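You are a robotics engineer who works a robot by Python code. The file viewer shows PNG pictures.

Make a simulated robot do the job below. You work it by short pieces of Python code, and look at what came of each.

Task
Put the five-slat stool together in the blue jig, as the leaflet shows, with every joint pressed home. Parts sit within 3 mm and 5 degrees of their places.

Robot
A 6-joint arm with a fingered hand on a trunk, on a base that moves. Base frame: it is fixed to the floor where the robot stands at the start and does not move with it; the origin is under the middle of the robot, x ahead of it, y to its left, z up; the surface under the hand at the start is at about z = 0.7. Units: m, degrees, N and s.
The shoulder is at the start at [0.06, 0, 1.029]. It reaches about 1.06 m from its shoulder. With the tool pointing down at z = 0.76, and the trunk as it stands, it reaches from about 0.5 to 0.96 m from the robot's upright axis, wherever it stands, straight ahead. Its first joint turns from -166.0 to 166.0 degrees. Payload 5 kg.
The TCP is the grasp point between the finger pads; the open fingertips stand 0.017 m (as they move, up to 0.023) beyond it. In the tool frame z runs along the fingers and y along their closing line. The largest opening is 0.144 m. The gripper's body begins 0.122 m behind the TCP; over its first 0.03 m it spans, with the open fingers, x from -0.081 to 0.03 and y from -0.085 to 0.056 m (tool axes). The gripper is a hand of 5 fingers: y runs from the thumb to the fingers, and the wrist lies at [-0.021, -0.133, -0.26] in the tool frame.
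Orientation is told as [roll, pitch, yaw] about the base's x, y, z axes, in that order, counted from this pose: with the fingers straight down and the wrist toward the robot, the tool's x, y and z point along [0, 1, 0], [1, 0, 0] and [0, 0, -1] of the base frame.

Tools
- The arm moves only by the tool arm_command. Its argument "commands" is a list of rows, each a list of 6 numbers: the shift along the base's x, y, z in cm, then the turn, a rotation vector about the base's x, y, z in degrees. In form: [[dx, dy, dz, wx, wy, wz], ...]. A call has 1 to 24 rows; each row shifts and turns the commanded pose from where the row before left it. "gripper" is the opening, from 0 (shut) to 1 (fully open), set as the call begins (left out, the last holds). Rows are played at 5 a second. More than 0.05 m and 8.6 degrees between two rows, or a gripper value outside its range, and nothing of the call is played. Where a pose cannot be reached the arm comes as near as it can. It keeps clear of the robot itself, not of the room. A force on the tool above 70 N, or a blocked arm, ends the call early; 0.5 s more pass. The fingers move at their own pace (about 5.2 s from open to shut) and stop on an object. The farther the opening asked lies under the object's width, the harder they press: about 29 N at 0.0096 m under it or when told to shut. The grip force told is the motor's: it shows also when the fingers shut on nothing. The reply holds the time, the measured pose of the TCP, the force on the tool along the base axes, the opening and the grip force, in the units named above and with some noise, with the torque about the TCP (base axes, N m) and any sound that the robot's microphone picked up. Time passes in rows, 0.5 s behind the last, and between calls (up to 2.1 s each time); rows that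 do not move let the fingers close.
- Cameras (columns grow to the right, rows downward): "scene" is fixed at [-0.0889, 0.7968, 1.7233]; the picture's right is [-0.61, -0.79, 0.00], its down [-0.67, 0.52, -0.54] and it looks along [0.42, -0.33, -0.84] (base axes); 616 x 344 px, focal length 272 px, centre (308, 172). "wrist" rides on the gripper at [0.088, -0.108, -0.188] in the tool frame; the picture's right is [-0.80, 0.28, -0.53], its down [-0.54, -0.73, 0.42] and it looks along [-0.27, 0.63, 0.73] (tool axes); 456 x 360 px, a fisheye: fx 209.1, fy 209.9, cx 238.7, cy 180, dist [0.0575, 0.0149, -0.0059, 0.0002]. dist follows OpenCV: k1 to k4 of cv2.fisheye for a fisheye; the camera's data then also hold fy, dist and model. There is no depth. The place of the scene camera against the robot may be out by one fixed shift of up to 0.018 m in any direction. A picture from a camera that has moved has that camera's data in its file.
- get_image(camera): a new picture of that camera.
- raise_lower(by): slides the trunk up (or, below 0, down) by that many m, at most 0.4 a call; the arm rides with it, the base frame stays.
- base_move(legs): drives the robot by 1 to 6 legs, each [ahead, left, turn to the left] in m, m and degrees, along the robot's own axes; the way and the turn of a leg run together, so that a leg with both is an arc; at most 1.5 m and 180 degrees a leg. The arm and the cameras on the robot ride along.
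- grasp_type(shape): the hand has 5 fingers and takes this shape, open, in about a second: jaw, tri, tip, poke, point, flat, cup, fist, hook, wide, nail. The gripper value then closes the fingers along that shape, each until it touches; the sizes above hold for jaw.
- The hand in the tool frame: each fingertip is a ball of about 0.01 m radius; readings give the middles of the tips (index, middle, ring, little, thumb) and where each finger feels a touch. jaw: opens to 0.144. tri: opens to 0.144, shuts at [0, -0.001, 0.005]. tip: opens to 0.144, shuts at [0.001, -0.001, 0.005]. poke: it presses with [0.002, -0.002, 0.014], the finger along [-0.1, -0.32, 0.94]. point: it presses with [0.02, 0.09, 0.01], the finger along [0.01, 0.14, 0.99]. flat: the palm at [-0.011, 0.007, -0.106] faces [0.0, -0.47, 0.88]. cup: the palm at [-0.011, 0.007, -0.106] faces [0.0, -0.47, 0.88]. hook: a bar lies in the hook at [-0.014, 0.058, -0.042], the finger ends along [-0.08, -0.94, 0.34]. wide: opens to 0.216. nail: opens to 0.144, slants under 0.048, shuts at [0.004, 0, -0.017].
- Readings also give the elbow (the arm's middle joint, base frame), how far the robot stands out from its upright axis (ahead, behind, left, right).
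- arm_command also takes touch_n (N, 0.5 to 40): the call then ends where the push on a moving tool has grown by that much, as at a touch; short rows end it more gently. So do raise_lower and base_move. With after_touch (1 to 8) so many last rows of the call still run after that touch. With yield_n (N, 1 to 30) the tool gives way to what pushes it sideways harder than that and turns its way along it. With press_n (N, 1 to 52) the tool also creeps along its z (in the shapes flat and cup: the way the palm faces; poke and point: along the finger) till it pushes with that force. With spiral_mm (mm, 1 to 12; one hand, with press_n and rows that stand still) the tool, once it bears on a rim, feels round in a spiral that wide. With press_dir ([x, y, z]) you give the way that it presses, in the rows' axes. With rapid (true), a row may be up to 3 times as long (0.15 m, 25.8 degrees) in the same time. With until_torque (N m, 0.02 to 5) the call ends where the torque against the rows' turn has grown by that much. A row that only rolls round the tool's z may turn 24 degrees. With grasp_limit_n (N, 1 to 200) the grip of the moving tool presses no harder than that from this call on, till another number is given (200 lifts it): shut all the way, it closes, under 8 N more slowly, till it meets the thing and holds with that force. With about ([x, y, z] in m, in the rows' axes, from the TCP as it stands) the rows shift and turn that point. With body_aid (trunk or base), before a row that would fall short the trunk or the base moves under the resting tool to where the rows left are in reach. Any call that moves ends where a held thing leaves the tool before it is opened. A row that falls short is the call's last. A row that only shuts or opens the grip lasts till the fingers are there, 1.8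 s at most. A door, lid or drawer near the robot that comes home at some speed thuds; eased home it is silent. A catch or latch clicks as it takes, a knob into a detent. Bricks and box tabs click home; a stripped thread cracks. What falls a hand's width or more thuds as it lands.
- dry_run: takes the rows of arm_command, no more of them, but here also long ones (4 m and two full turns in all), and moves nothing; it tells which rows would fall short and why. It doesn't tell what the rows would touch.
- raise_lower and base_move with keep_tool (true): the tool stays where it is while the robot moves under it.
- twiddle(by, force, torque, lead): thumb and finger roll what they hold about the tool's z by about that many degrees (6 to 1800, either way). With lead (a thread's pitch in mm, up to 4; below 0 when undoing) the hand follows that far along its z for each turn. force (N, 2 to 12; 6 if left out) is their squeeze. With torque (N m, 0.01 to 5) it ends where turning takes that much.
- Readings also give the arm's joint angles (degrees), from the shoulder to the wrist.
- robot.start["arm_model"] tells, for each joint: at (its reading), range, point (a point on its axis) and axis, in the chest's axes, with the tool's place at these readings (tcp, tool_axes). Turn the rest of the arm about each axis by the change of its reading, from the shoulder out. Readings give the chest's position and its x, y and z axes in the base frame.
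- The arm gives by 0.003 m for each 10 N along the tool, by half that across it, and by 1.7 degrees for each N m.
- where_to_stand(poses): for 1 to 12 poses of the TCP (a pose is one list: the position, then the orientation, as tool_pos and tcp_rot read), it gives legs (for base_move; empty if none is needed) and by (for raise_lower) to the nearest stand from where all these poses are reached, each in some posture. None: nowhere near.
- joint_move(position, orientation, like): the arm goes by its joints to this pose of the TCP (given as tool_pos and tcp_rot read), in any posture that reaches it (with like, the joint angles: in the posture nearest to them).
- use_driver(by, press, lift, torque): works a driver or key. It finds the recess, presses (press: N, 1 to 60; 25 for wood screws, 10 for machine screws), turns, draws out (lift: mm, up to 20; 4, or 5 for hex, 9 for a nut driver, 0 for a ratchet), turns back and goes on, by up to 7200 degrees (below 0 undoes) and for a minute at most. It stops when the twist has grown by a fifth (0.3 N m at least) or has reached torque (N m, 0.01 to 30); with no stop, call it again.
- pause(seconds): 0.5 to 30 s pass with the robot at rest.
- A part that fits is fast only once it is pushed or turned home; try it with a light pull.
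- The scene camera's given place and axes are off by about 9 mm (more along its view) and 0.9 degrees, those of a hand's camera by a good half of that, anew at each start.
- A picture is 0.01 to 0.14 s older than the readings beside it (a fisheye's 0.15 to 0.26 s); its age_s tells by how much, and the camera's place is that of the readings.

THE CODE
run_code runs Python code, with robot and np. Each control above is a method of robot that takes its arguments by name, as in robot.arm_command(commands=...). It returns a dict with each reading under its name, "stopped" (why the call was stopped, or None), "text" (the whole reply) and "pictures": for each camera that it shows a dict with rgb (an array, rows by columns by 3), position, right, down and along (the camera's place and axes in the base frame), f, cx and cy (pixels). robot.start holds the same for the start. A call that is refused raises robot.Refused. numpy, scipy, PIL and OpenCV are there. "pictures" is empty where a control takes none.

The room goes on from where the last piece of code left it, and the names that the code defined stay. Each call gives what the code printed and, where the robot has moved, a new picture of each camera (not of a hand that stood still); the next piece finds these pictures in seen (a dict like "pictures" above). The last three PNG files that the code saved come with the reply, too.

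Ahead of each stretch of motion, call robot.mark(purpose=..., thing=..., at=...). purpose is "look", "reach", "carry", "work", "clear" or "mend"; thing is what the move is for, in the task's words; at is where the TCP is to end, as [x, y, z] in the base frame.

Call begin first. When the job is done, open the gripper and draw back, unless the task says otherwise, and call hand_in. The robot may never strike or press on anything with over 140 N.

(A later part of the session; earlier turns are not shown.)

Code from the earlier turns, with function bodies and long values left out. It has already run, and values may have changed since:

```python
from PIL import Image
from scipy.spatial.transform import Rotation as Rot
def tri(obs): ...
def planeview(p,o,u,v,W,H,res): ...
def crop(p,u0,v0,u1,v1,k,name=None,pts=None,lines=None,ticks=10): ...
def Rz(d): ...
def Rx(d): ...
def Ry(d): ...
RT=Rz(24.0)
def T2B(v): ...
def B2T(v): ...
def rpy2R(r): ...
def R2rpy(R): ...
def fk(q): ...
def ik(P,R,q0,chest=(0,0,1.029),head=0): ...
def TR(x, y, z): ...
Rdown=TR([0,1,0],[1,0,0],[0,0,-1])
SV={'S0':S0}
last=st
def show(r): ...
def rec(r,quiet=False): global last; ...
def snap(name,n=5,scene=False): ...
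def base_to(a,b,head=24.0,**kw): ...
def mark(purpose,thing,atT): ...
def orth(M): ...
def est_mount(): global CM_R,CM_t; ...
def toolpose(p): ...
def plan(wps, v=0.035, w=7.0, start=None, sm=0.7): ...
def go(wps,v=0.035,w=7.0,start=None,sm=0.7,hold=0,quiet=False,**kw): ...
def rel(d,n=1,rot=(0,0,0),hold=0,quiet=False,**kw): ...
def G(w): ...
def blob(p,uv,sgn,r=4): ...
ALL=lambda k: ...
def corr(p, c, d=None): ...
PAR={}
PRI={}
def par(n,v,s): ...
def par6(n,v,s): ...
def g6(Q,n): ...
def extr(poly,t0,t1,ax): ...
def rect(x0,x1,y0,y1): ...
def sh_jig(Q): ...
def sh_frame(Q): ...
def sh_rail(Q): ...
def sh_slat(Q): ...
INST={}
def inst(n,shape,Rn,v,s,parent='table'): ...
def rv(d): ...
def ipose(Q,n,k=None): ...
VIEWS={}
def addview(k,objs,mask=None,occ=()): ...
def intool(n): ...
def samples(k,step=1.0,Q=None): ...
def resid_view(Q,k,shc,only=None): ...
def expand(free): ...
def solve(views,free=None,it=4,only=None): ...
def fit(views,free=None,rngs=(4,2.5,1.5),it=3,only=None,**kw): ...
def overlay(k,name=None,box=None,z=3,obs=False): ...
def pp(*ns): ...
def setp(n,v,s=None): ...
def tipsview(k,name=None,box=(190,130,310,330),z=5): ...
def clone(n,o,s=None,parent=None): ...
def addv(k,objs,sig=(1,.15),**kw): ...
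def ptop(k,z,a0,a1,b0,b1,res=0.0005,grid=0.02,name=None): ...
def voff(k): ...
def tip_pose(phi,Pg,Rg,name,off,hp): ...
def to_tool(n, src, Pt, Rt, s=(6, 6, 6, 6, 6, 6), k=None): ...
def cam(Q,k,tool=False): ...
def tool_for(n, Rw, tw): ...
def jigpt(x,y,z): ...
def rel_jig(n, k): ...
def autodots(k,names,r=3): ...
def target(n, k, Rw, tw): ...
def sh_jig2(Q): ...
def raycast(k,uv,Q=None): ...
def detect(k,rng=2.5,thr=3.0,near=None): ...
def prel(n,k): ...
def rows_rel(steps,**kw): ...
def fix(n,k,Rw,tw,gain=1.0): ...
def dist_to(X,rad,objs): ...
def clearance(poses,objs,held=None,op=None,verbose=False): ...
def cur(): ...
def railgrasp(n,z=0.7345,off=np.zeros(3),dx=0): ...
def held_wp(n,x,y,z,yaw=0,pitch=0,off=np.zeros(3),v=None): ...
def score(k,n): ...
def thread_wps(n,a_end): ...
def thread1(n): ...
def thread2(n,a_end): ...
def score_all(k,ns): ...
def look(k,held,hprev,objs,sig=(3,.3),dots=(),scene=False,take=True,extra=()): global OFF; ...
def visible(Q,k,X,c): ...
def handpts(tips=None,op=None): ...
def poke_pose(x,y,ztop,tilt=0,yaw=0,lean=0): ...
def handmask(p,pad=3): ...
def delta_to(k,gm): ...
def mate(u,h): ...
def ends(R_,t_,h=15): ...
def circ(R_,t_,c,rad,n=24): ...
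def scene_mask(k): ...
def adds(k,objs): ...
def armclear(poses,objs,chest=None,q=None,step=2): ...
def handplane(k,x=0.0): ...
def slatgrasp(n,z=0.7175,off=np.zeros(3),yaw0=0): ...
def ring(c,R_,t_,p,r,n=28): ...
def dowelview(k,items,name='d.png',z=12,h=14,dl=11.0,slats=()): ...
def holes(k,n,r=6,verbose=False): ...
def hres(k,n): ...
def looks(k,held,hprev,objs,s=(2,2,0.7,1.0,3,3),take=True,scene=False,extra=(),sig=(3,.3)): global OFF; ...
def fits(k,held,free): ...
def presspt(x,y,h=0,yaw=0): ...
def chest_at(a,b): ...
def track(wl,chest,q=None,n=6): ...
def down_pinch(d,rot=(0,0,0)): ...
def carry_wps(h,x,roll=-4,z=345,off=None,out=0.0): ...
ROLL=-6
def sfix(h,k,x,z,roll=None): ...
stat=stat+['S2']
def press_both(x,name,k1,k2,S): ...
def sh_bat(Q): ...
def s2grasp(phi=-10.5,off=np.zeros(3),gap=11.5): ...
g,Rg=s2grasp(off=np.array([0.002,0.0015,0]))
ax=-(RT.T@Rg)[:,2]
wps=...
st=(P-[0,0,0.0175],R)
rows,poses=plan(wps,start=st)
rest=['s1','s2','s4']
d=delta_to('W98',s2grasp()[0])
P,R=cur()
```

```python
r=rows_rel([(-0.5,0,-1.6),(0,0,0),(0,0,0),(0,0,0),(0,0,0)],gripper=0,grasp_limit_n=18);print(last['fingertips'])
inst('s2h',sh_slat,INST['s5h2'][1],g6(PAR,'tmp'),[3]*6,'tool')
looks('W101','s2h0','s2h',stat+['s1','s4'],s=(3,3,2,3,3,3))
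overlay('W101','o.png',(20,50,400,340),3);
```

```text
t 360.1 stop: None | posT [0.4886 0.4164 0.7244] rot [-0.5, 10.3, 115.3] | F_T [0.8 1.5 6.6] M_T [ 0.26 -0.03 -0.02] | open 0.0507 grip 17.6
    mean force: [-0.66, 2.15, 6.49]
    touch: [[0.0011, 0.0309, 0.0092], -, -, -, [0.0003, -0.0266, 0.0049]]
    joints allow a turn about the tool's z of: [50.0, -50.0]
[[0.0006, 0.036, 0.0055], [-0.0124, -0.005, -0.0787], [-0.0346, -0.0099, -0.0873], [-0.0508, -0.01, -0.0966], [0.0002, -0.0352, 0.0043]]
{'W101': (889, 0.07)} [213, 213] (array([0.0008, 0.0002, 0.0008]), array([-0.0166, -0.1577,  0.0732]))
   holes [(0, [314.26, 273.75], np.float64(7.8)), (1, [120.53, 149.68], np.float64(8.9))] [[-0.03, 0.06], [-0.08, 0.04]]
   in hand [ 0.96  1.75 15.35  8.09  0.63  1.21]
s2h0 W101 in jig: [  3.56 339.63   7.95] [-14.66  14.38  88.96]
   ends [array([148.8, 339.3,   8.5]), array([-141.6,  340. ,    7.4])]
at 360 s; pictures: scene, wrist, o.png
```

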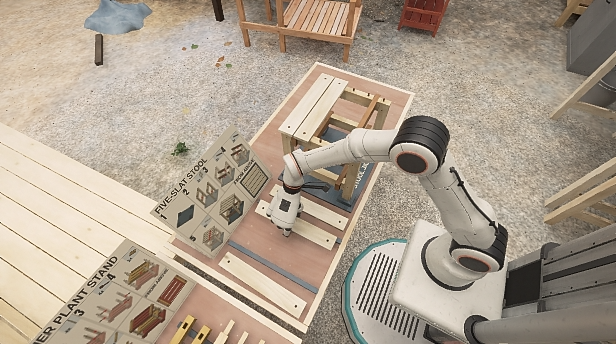

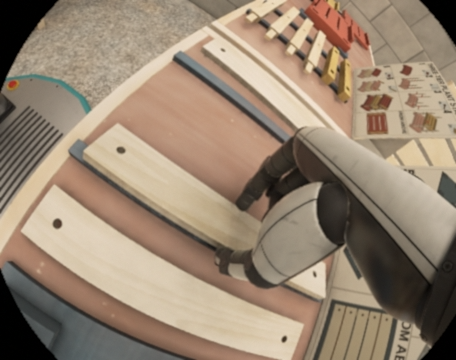

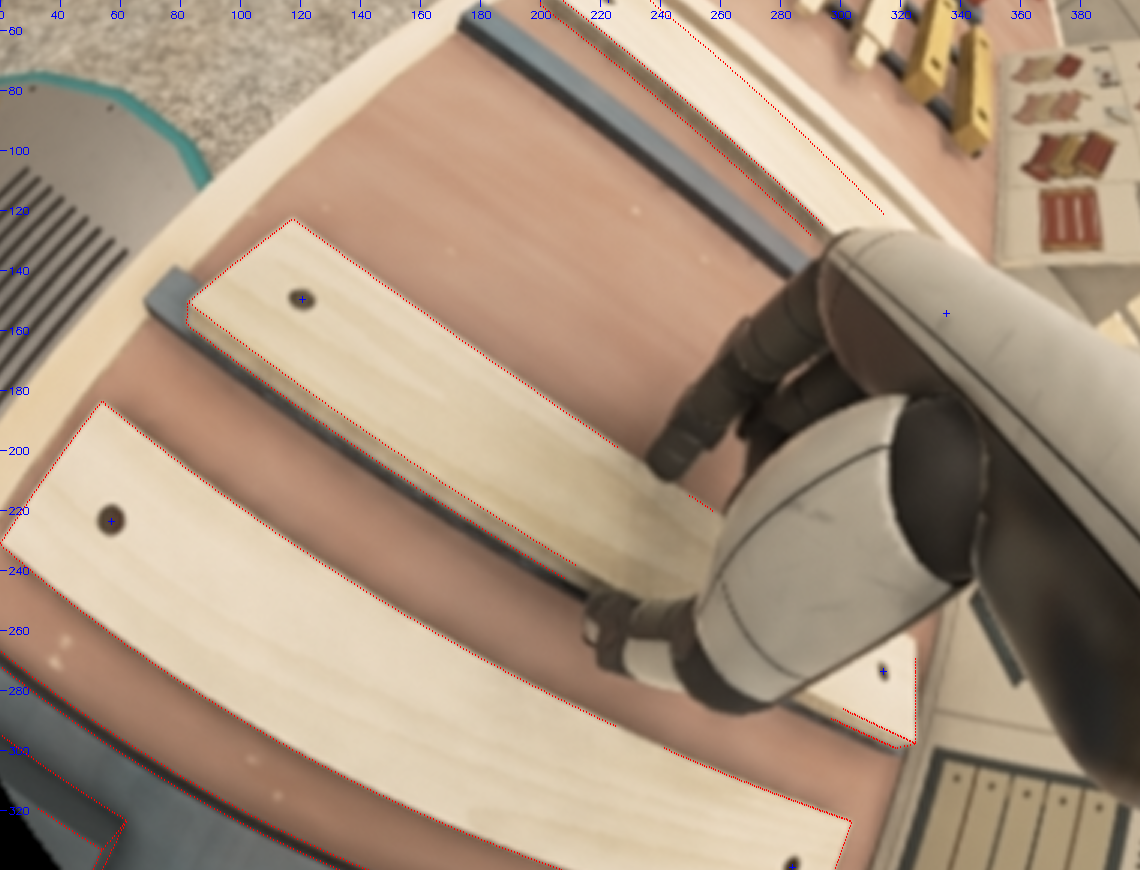

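```python
mark('carry','third slat',presspt(0,-2)[0])
r=rows_rel([(0,0,4),(0,1,8),(0,3,12)]);print(last['fingertips'])
looks('W102','s2h1','s2h0',stat+['s1','s4'],s=(3,3,2,3,3,3))
overlay('W102','o.png',(20,50,400,340),3);
```

```text
t 361.2 stop: None | posT [0.4868 0.4202 0.7467] rot [-0.5, 10.9, 115.3] | F_T [-0.3  0.5  0.3] M_T [-0.01  0.    0.  ] | open 0.0386 grip 18.0
    joints allow a turn about the tool's z of: [50.0, -50.0]
[[0.0028, 0.0173, 0.001], [-0.0123, -0.0041, -0.0829], [-0.0363, -0.0058, -0.0929], [-0.0515, -0.0087, -0.0992], [0.0012, -0.0176, 0.0005]]
{'W102': (572, 0.15)} [188, 188] (array([ 0.001 , -0.0001, -0.0003]), array([-0.0985, -0.0099,  0.0984]))
   holes [] []
   in hand [ 0.32  5.37 14.15  1.85  1.47  0.76]
s2h1 W102 in jig: [  3.51 346.3   30.01] [-9.42 10.71 89.88]
   ends [array([148.7, 346.8,  27.9]), array([-141.7,  345.8,   32.1])]
at 362 s; pictures: scene, wrist, o.png
```

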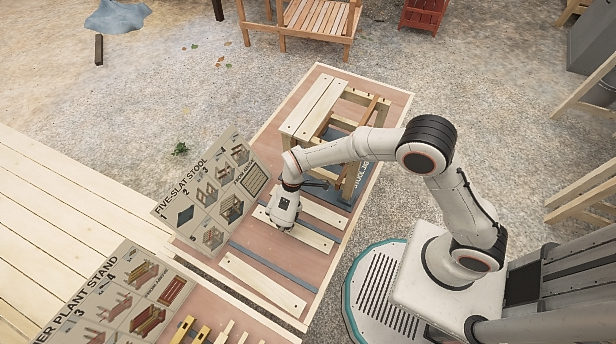

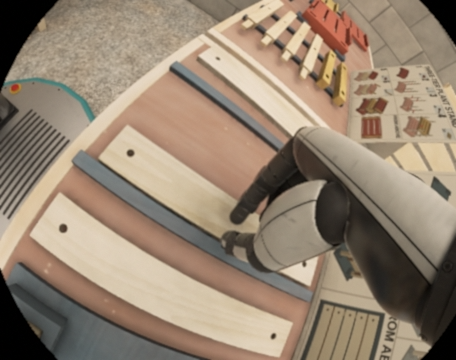

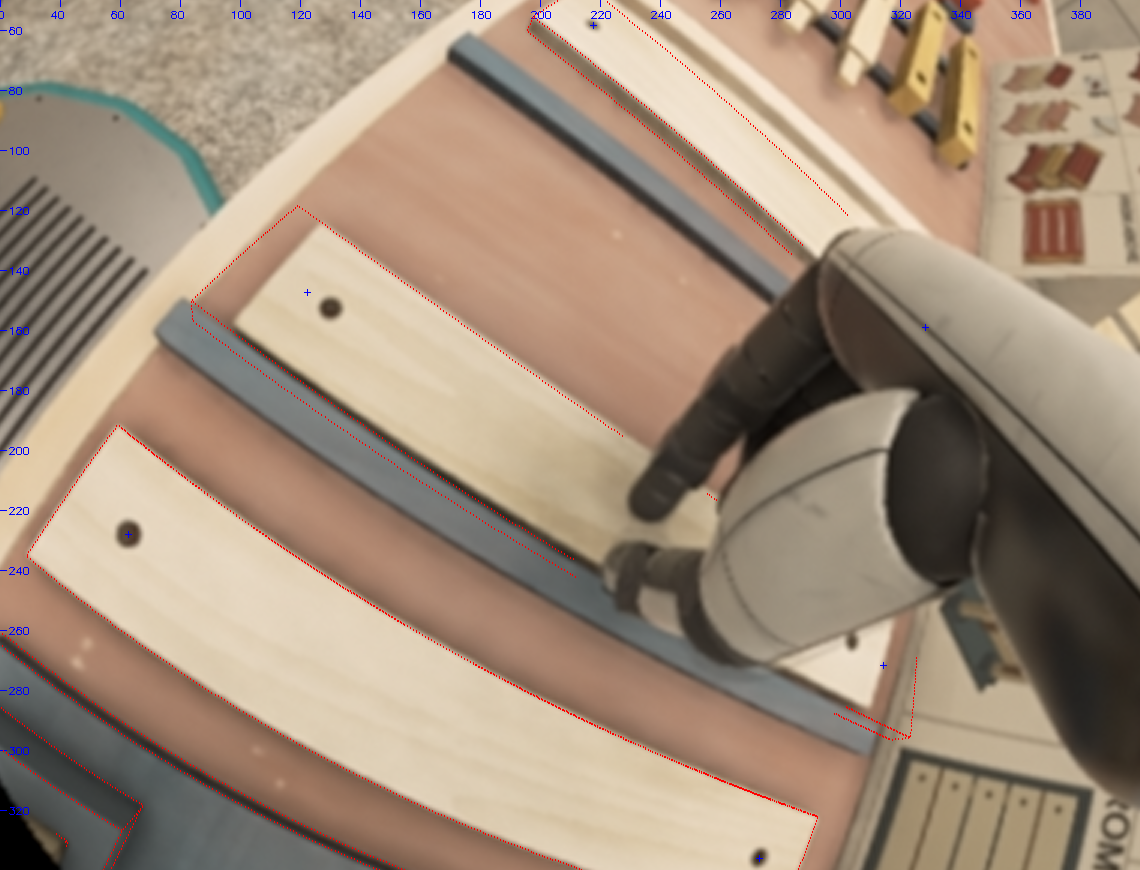

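```python
inst('s2c',sh_slat,INST['s1'][1],[487,436,0,0,0,0],[10,10,.001,.001,.001,3])
PAR['BL']=372;PRI['BL']=(372,20);setp('b1.0',478);setp('b2.0',478)
look('W103',None,None,stat+['s1','s4'],dots=[],scene=True)
VIEWS['W103']['objs']+=['s2c','b1','b2'];print(holes('W103','s2c',r=8),holes('W103','s1'));solve(['W103'],['s2c'],3,only=['s2c'])
print(fit(['W103'],['s2c','b1','b2','BL','Bw','Bt'],rngs=(5,3,2,1.5)));print(fit(['W103','W86','W87'],['s2c','b1','b2','BL','Bw','Bt','vW103'],rngs=(2,1.5)));pp('s2c','b1','b2');print([round(PAR[n],1) for n in('BL','Bw','Bt')])
overlay('W103','o.png',(20,50,400,340),3.5);print(cur()[0],voff('W103'))
Image.fromarray(crop(SV['W103'],200,170,370,330,6,ticks=20)).save('s.png')
```

```text
{'W103': (528, 0.15)} [[189, 189]] (array([ 0.001 , -0.0001, -0.0004]), array([-0.0975,  0.0044,  0.0957]))
[(0, [130.08, 152.6], np.float64(8.7)), (1, [303.78, 263.25], np.float64(8.7))] [(0, [62.7, 227.93], np.float64(8.9)), (1, [272.95, 335.77], np.float64(8.2))]
{'W103': (785, 0.09)}
{'W103': (785, 0.11), 'W86': (1086, 0.07), 'W87': (911, 0.07)}

 s2c [489.03 436.36   0.     0.     0.     0.53] [0.15 0.26 0.   0.   0.   0.13] 
 b1 [483.31 396.06   0.     0.     0.     0.  ] [0.27 1.62 0.   0.   0.   0.5 ] 
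 b2 [483.34 594.32   0.     0.     0.    -0.01] [0.22 0.17 0.   0.   0.   0.05] 
[np.float64(378.7), np.float64(17.4), np.float64(11.3)]
[0.4864 0.42   0.7463] (array([ 0.0009, -0.0003, -0.0004]), array([-0.0835, -0.0725,  0.0903]))
at 362 s; pictures: o.png, s.png
```

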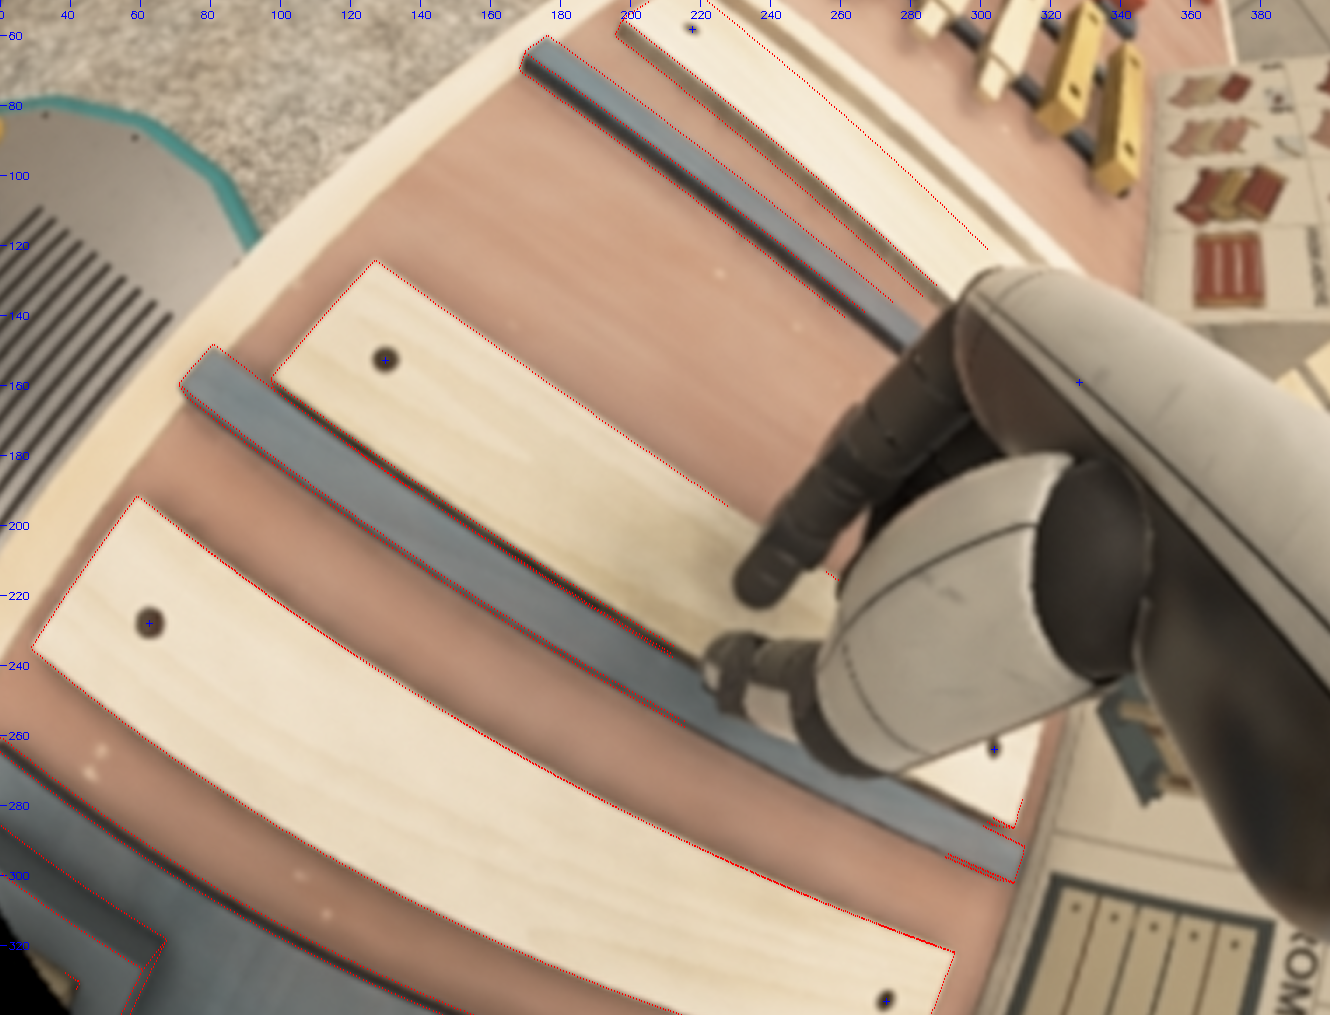

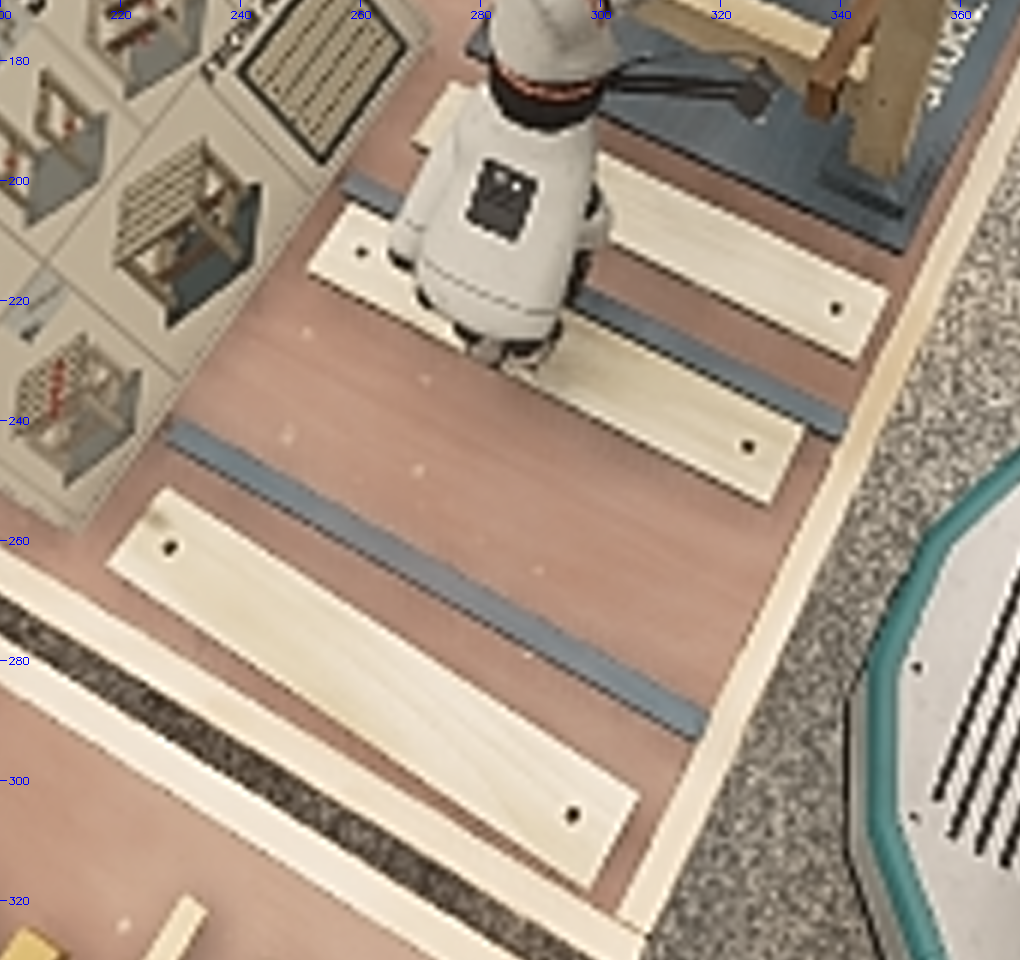

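```python
OFF=np.array([0.001,0.0007,0])
Rt=Rx(-3)@Rz(90.5)@RT.T@Rdown;Rq=RT@Rt
Pq=np.array([0.489,0.4045,0.7121])-Rt@[0.005,-0.0505,0.017]-OFF;print(Pq)
wps=[(Pq+[0,-0.003,0.014],Rq),(Pq+[0,0,0.003],Rq)]
rows,poses=plan(wps,v=0.01,w=3);clearance(poses,stat,op=0.069);print(min(o[0] for o in armclear(poses,stat,step=1)),len(rows))
mark('mend','third slat',Pq+[0,0.048,0])
r=go(wps,v=0.01,w=3,gripper=G(0.069));print(last['fingertips'])
look('W104',None,None,stat+['s1','s4','s2c','b1','b2'],dots=['s1','s2c'])
print(delta_to('W104',Pq+[0.001,0.0007,0]))
overlay('W104','o.png',(20,50,400,340),3);
```

```text
[0.4926 0.4552 0.7264]
hand clearance (33.4, 'S2', 118) at row 4.0 pt [-0.021 -0.133 -0.26   0.055]
(33.1, 'S2') 7
t 364.3 stop: None | posT [0.4921 0.4551 0.7276] rot [0.0, 3.5, 114.9] | F_T [ 0.5  0.8 -1.1] M_T [-0.    0.02 -0.03] | open 0.0663 grip 0.1
    joints allow a turn about the tool's z of: [60.0, -40.0]
[[0.0002, 0.0436, 0.0064], [-0.0129, -0.0045, -0.0671], [-0.0356, -0.0104, -0.0791], [-0.0517, -0.0123, -0.088], [0.0002, -0.0457, 0.0034]]
W104 s1 0 [ 1.2 -0.5]
W104 s2c 0 [-0.2  1.4]
W104 s2c 1 [-0.2  0.1]
{'W104': (508, 0.05)} [[253, 251]] (array([ 0.0005,  0.0003, -0.0007]), array([-0.2352,  0.1378,  0.0474]))
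[ 0.6313  1.5842 -2.8599]
at 364 s; pictures: scene, wrist, o.png
```

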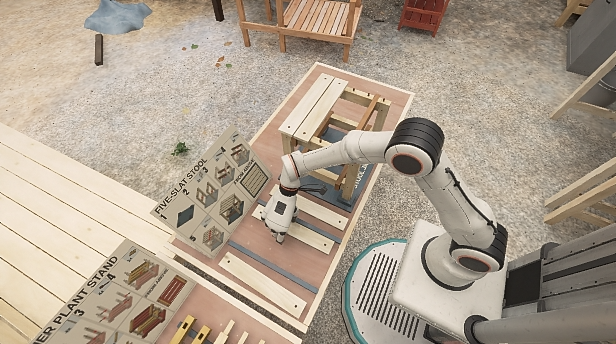

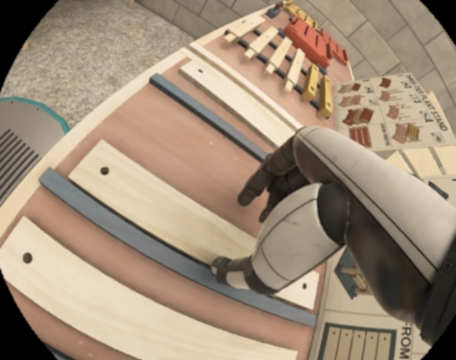

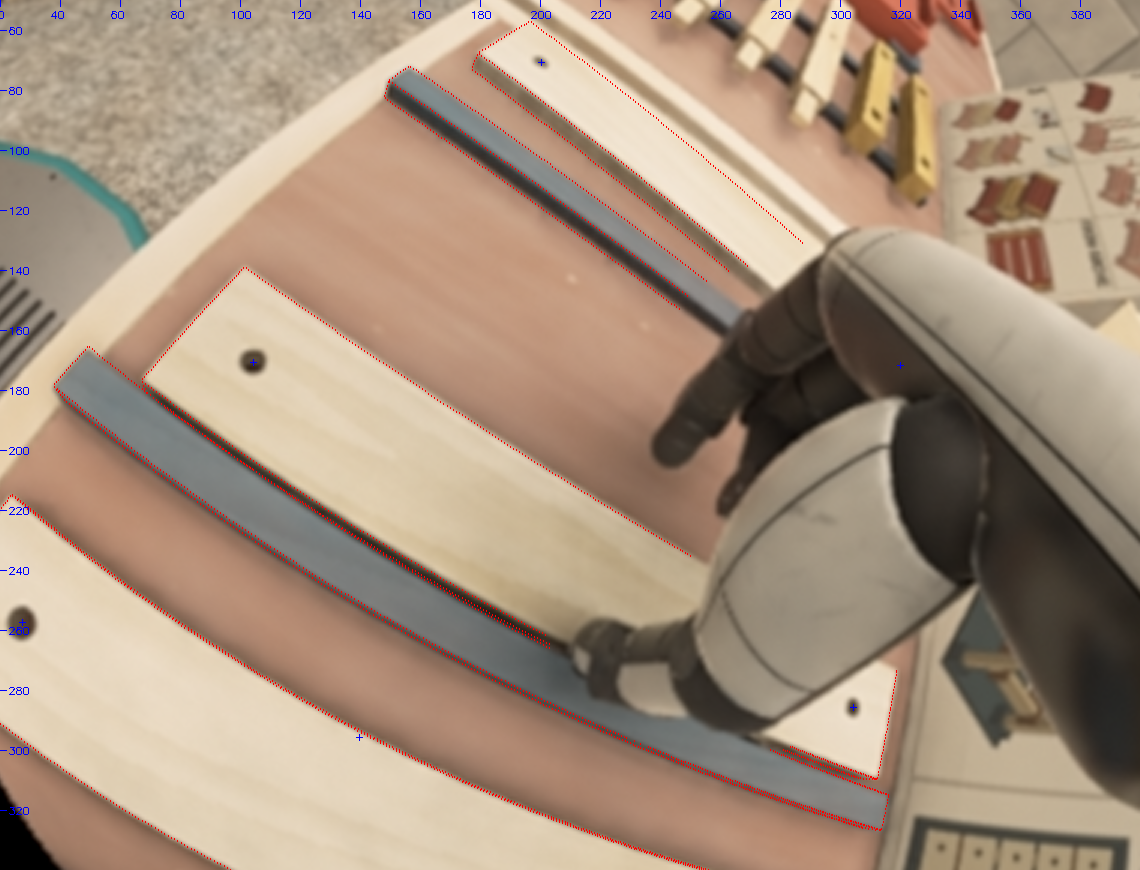

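```python
r=rows_rel([(0.3,0.8,-2.5),(0,0,0),(0,0,0),(0,2,0),(0,4,0),(0,6,0),(0,8,0),(0,9,0),(0,9,0),(0,7,0),(0,3,0)],press_n=3,press_dir=[0,0,-1]);print(last['fingertips'])
look('W105',None,None,stat+['s1','s4','b1','b2'],dots=[],scene=True)
overlay('W105','o.png',(0,20,400,340),3);
```

```text
t 366.8 stop: None | posT [0.492  0.5027 0.7236] rot [0.0, 3.8, 114.9] | F_T [-0.9 -1.6  3.2] M_T [-0.17 -0.06  0.02] | open 0.0666 grip 0.1
    touch: [-, -, -, -, [0.0, -0.0443, 0.0144]]
    joints allow a turn about the tool's z of: [50.0, -50.0]
[[0.0002, 0.0436, 0.0064], [-0.0129, -0.0045, -0.0671], [-0.0356, -0.0104, -0.0791], [-0.0517, -0.0123, -0.088], [-0.0002, -0.0438, 0.0046]]
{'W105': (511, 0.07)} [[180, 180]] (array([-0.0008,  0.0001, -0.0039]), array([ 0.4917, -0.1285, -0.2051]))
at 367 s; pictures: scene, wrist, o.png
```

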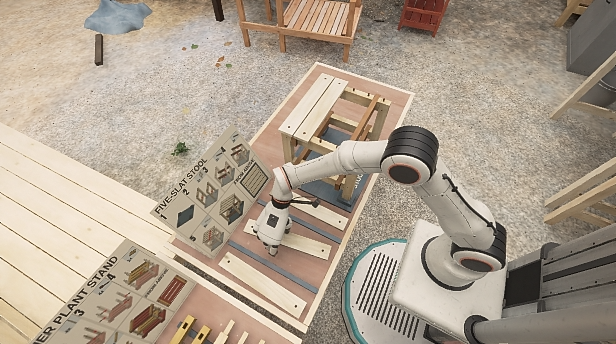

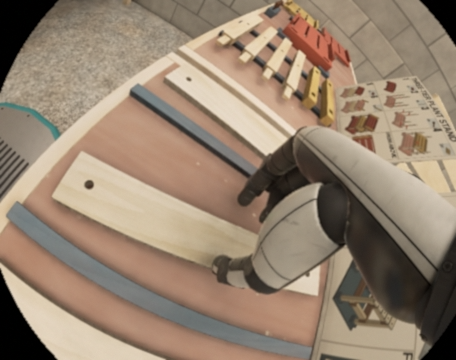

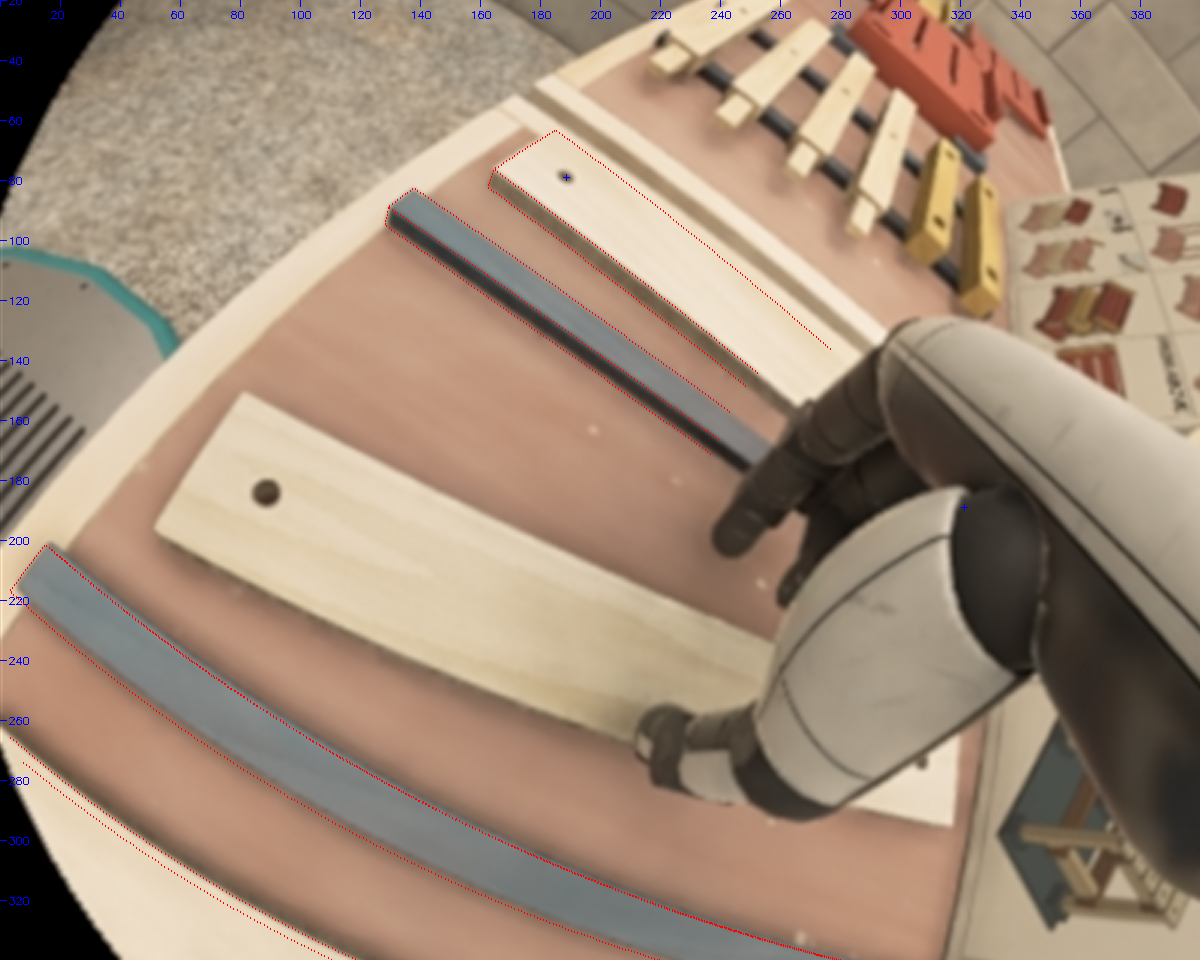

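```python
OFF=np.array([0.0007,0.0005,-0.0005])
k='W105';addv(k,stat+['s1','s4','b1','b2'],sig=(1.5,.2))
inst('s2d',sh_slat,INST['s1'][1],[489,484,0,0,0,6],[10,10,.001,.001,.001,5])
VIEWS[k]['objs'].append('s2d');VIEWS[k]['dots']=[('s2d',0,np.array([88.7,184.3])),('s2d',1,np.array([307,273.5]))]
solve([k],['s2d'],4);print(holes(k,'s2d'),holes(k,'s4'))
print(fit([k],['s2d','v'+k],rngs=(3,2,1.5)));pp('s2d');print(voff(k))
overlay(k,'o.png',(0,20,400,340),3)
g,Rg=slatgrasp('s2d',yaw0=90);print(delta_to(k,g),np.degrees(Rot.from_matrix(RT.T@Rg@VIEWS[k]['tool'][1].T).as_rotvec()))
poses=[cur(),(g-OFF,Rg)];clearance(poses,stat+['b1'],op=0.069);print(armclear(poses,stat,step=1))
```

```text
[(0, [88.67, 184.12], np.float64(9.1)), (1, [306.86, 272.81], np.float64(10.2))] [(0, [188.31, 78.75], np.float64(7.9)), (1, [319.11, 191.4], np.float64(9.5))]
{'W105': (669, 0.09)}

 s2d [486.05 479.54   0.     0.     0.     8.47] [0.16 0.21 0.   0.   0.   0.11] 
(array([ 0.0011, -0.0007, -0.0008]), array([-0.2937, -0.0338,  0.1661]))
[ -6.8632 -21.1585  -6.1281] [3.7129 0.2645 7.7031]
hand clearance (15.3, 'b1', 50) at row 1.0 pt [-0.    -0.046  0.005  0.013]
[((85.5, 'S2'), 0, [-4, 40, 0, 99, 31, 58, -135]), ((50.3, 'S2'), 0, [0, 43, 0, 96, 27, 66, -147]), ((50.3, 'S2'), 0, [0, 43, 0, 96, 27, 66, -147])]
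at 367 s; pictures: o.png
```

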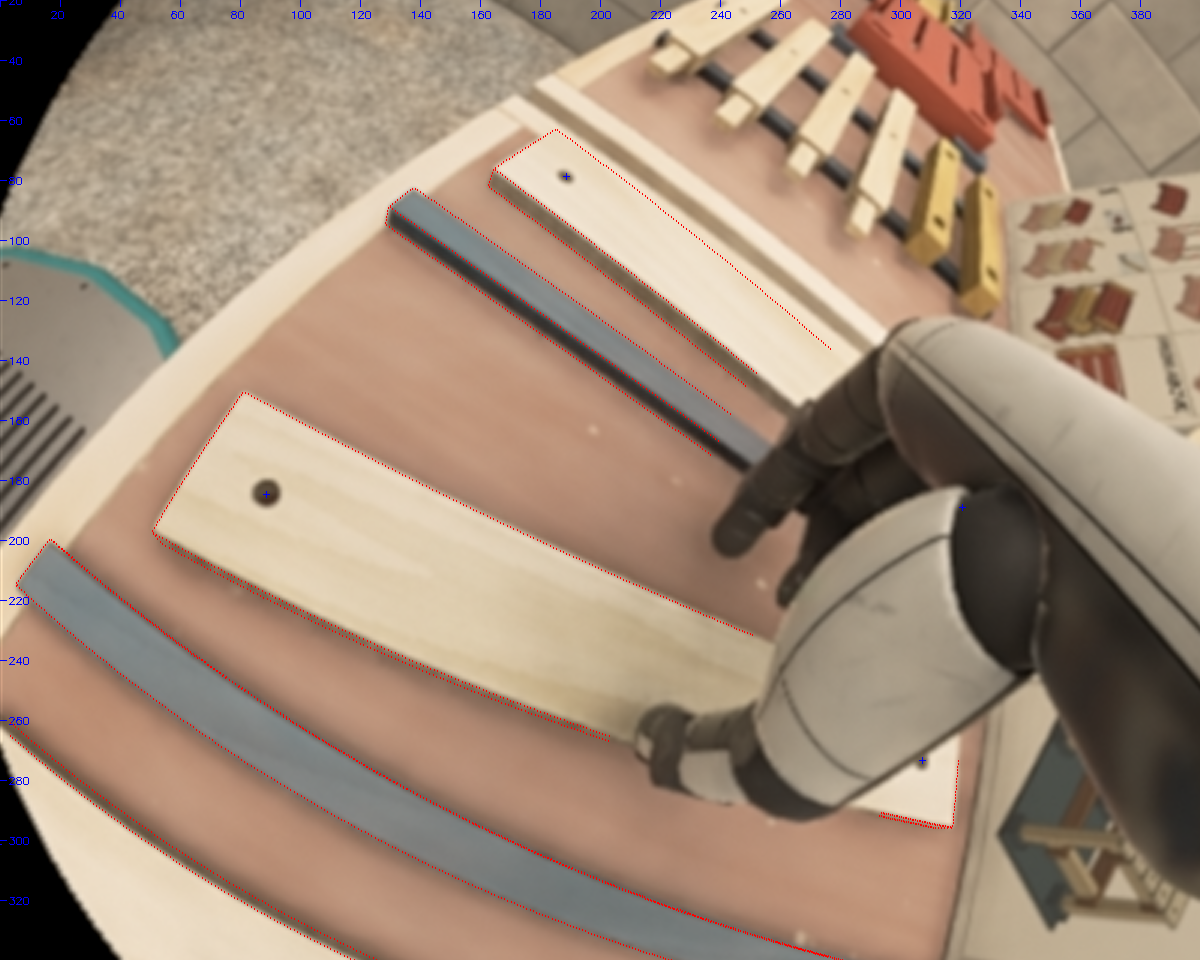

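```python
mark('mend','third slat',g-OFF)
r=rows_rel([(0,-2,3.5),(-2.5,-7,1.5,1.2,0.1,2.6),(-2.5,-7,0,1.3,0.1,2.6),(-1.9,-5,-2,1.2,0,2.5)])
r=rows_rel([(0,0,-4),(0,0,-2.5),(0,0,-2),(0,0,-2),(0,0,-2)],touch_n=3)
k='W106';snap(k);addv(k,stat+['s1','s4','b1','b2','s2d'],sig=(1.5,.2));holes(k,'s2d');print(fit([k],['v'+k],rngs=(4,3,2,1.5)),voff(k))
print(delta_to(k,g),np.degrees(Rot.from_matrix(RT.T@Rg@VIEWS[k]['tool'][1].T).as_rotvec()))
overlay(k,'o.png',(0,20,400,340),3);
```

```text
t 368.1 stop: None | posT [0.4857 0.4815 0.7263] rot [-0.1, -0.4, 122.2] | F_T [ 0.5 -0.8 -0.4] M_T [-0.03  0.01 -0.02] | open 0.067 grip 0.2
    joints allow a turn about the tool's z of: [70.0, -30.0]
t 369.6 stop: stopped in row 5: the force on the tool changed by as much as was asked; the commanded pose now lies on the row's line, as far along as the tool got | posT [0.4845 0.483  0.7177] rot [-0.2, -0.2, 122.2] | F_T [-0.4 -0.5  0.6] M_T [-0.02 -0.02 -0.02] | open 0.0675 grip 0.1
    touch: [[0.0039, 0.0488, 0.0186], -, -, -, -]
    joints allow a turn about the tool's z of: [70.0, -30.0]
    stopped in row 5: the force on the tool changed by as much as was asked; the commanded pose now lies on the row's line, as far along as the tool got
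{'W106': (649, 0.15)} (array([ 0.0005, -0.0009,  0.0008]), array([ 0.1436,  0.152 , -0.041 ]))
[-0.3518  0.1201  0.054 ] [-0.3311  0.0277  0.3677]
at 370 s; pictures: scene, wrist, o.png
```

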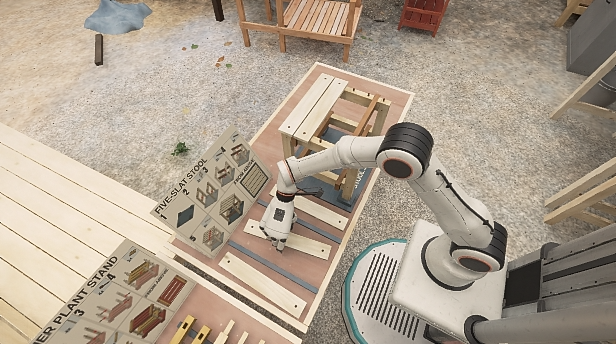

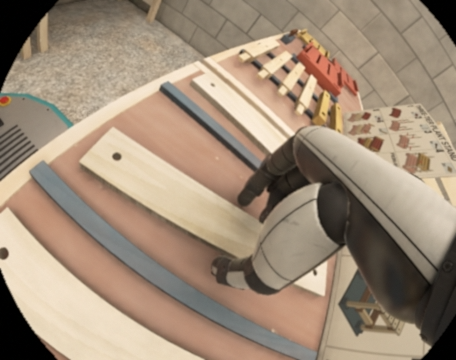

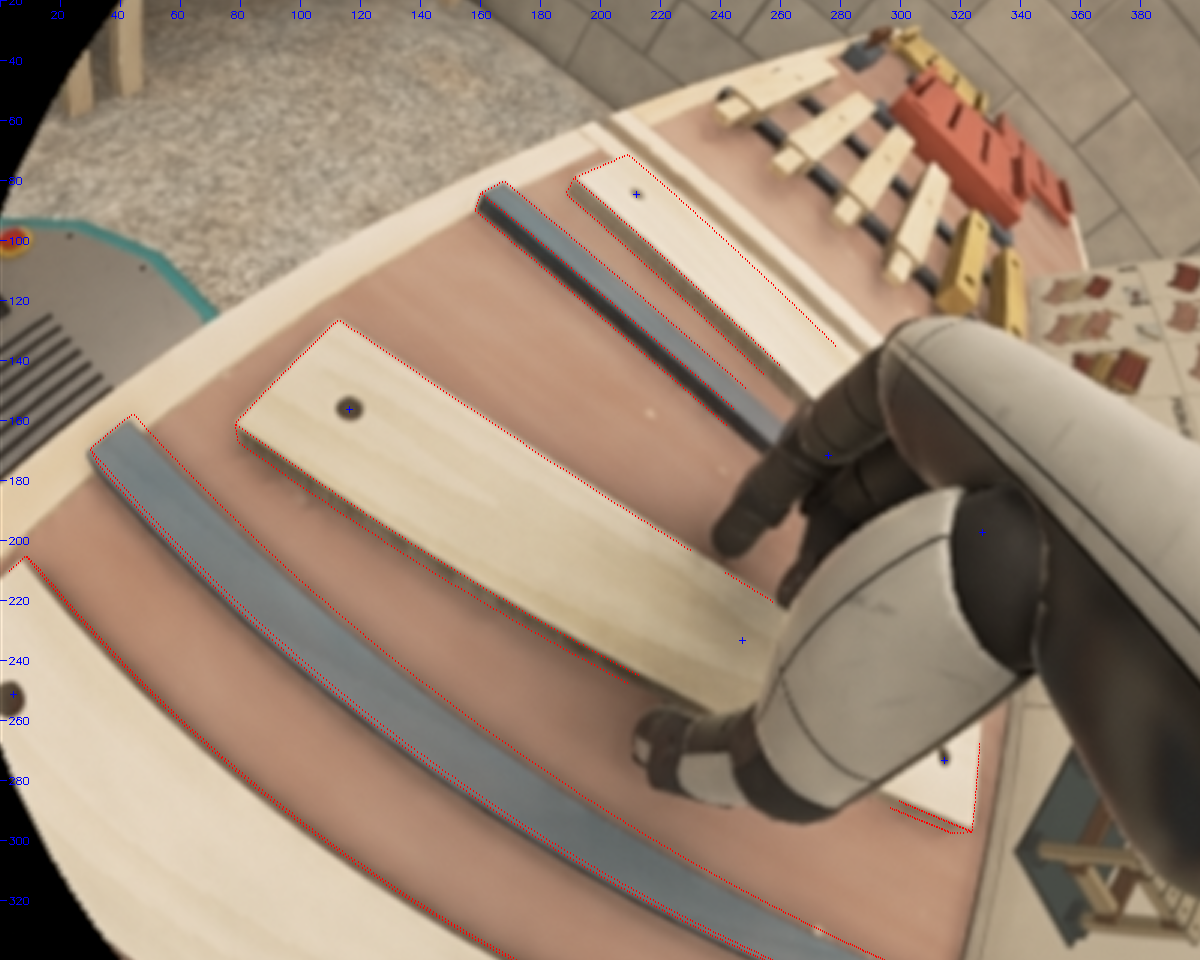

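```python
def pinch(): 
    r=rows_rel([(0,0,-2)]+[(0,0,0)]*5,gripper=0,grasp_limit_n=20);print(last['fingertips']);return r
pinch()
looks('W107','s2h2','s3h0',stat+['s1','s4','b2'],s=(3,3,1,1.5,3,3),sig=(1.5,.2))
def carry_rev(h,x,roll,z,off):
    P,R=cur()
    def hw(x_,y_,z_,yaw=0,rl=roll,v=None):
        Rj,t_=jigpt(x_,y_,z_);P_,R_=tool_for(h,Rj@Rz(yaw-0.15)@Ry(rl),t_);return (P_-off,R_) if v is None else (P_-off,R_,v)
    return [(P+[0,0,0.02],R,0.012),(P+[0,0,0.14],R),(np.array([0.485,0.47,1.02]),Rz(-22)@R),hw(x*0.5,270,385,yaw=50,rl=roll/2),hw(x,25,372),hw(x-0.3,-2.1,362,v=0.025),hw(x-0.3,-2.1,z,v=0.015)]
OFFP=np.array([-0.0002,0.0019,0.0])
wps=carry_rev('s2h2',0,ROLL,332,OFFP)
rows,poses=plan(wps,v=0.032,w=6)
c=clearance(poses,stat,held='s2h2',verbose=True);ac=armclear(poses,stat,step=1);print(min(o[0] for o in ac),ac[-1],len(rows))
d=robot.dry_run(commands=plan(wps,v=0.06,w=12)[0])['text'];print(d)
```

```text
t 371.3 stop: None | posT [0.4848 0.4832 0.7178] rot [-0.1, -0.3, 122.5] | F_T [0.2 0.  4.6] M_T [-0.04  0.01  0.02] | open 0.0497 grip 20.4
    mean force: [-0.16, -0.11, 5.02]
    touch: [[0.0006, 0.0278, 0.0064], -, -, -, [0.0008, -0.0312, 0.0065]]
    joints allow a turn about the tool's z of: [70.0, -30.0]
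[[-0.0005, 0.0338, 0.0059], [-0.0133, -0.005, -0.074], [-0.0344, -0.0103, -0.0849], [-0.051, -0.0106, -0.0924], [0.0002, -0.0372, 0.0041]]
{'W107': (496, 0.05)} [133, 133] (array([ 0.0018, -0.0001, -0.0001]), array([ 0.0056,  0.0023, -0.121 ]))
   holes [(0, [314.46, 272.65], np.float64(8.0)), (1, [115.84, 156.02], np.float64(9.1))] [[-0.03, 0.04], [-0.09, -0.18]]
   in hand [ 0.52  0.02 16.66  1.01  0.12 -0.7 ]
s2h2 W107 in jig: [  2.57 405.14  -0.12] [-0.5   0.47 99.  ]
   ends [array([146. , 427.9,  -0.2]), array([-140.9,  382.4,   -0.1])]
hand clearance (13.0, 'S2', 0) at row 29.0 pt [-0.     0.034  0.006  0.01 ]
held clearance (12.1, 'S2', 14) at row 29.0
[57.0, 56.0, 53.6, 51.2, 51.9, 60.2, 75.3, 94.3, 113.5, 133.1, 152.6, 162.0, 161.7, 146.5, 127.3, 112.1, 101.5, 91.9, 77.7, 67.7, 59.7, 58.1, 56.7, 55.3, 53.7, 49.5, 40.2, 27.1, 16.7, 13.0] [161.1, 161.1, 161.2, 162.6, 168.9, 181.1, 188.4, 193.0, 203.8, 202.7, 189.2, 167.4, 139.0, 100.8, 63.4, 43.1, 51.4, 57.5, 57.2, 55.7, 54.1, 52.6, 51.7, 51.4, 50.9, 47.6, 38.6, 25.7, 15.7, 12.1]
(50.7, 'S2') ((232.2, 'T1'), 0, [39, 3, 0, 104, 27, 49, -74]) 29
every row is in reach
fingertips at the last pose, as now bent (base frame): [[0.444, 0.276, 1.045], [0.404, 0.245, 1.12], [0.407, 0.222, 1.13], [0.413, 0.207, 1.138], [0.379, 0.248, 1.038]]
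at 371 s; pictures: scene, wrist
```

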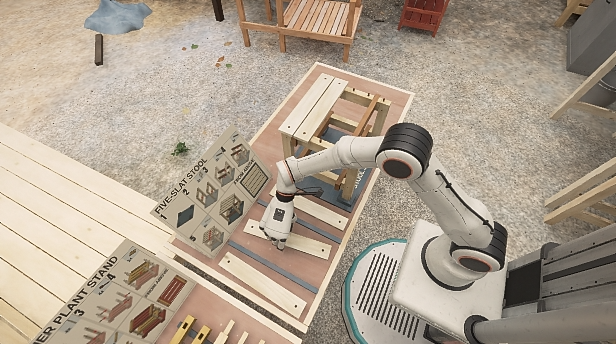

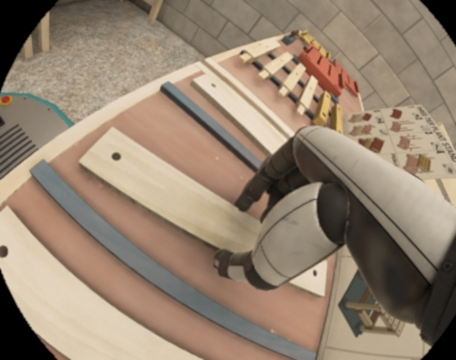

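```python
def carry(wps,name):
    P,R=cur();rows,poses=plan(wps,v=0.032,w=6,start=(P-[0,0,0.0025],R));n=max(5,len(rows)-24)
    mark('carry',name,wps[-1][0]-[0,0,0.012])
    r=rec(robot.arm_command(commands=rows[:n]))
    t=last.get('touch')
    if r['stopped'] or not t or t[0] is None or t[4] is None or last['opening']<0.047 or t[0][2]>0.009: print('GRIP?');return False
    r=rec(robot.arm_command(commands=rows[n:]));return not r['stopped']
if carry(wps,'third slat'):
    OFF=OFFP.copy()
    Rh,th=looks('W108','s2h3','s2h2',stat,scene=True)
    overlay('W108','o.png',(0,60,400,360),3.3)
    f=sfix('s2h3','W108',0,325.5)
```

```text
t 373.0 stop: None | posT [0.4827 0.4809 0.8314] rot [-0.2, -0.3, 122.5] | F_T [ 0.1 -0.6 -1.6] M_T [0.04 0.02 0.02] | open 0.0492 grip 20.5
    touch: [[0.0, 0.0269, 0.006], -, -, -, [0.0005, -0.0288, 0.0056]]
    joints allow a turn about the tool's z of: [70.0, -30.0]
t 378.8 stop: None | posT [0.4828 0.0712 1.0513] rot [0.1, -7.3, 23.5] | F_T [-0.3 -0.7 -1.1] M_T [ 0.02 -0.05  0.01] | open 0.0487 grip 20.2
    touch: [[0.0001, 0.027, 0.0059], -, -, -, [-0.0007, -0.0301, 0.006]]
    joints allow a turn about the tool's z of: [20.0, -80.0]
{'W108': (875, 0.08)} [333, 333] (array([ 0.0014,  0.0007, -0.0003]), array([ 0.0201, -0.1643, -0.0544]))
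   holes [(0, [315.6, 272.33], np.float64(7.8)), (1, [116.4, 157.02], np.float64(8.8))] [[-0.02, -0.01], [-0.03, -0.07]]
   in hand [-0.    0.47 16.84  0.97 -0.64 -0.63]
s2h3 W108 in jig: [  2.36  -2.72 332.88] [-0.7  -6.49 -0.16]
   ends [array([   1.9, -147.9,  334.6]), array([  2.9, 142.5, 331.1])]
   mate [  -1.  -146.8  322.2] [ -0.1 142.9 322.1]
   fix [-2.45  0.65 -7.35  0.69  0.    0.11]
at 379 s; pictures: scene, wrist, o.png
```

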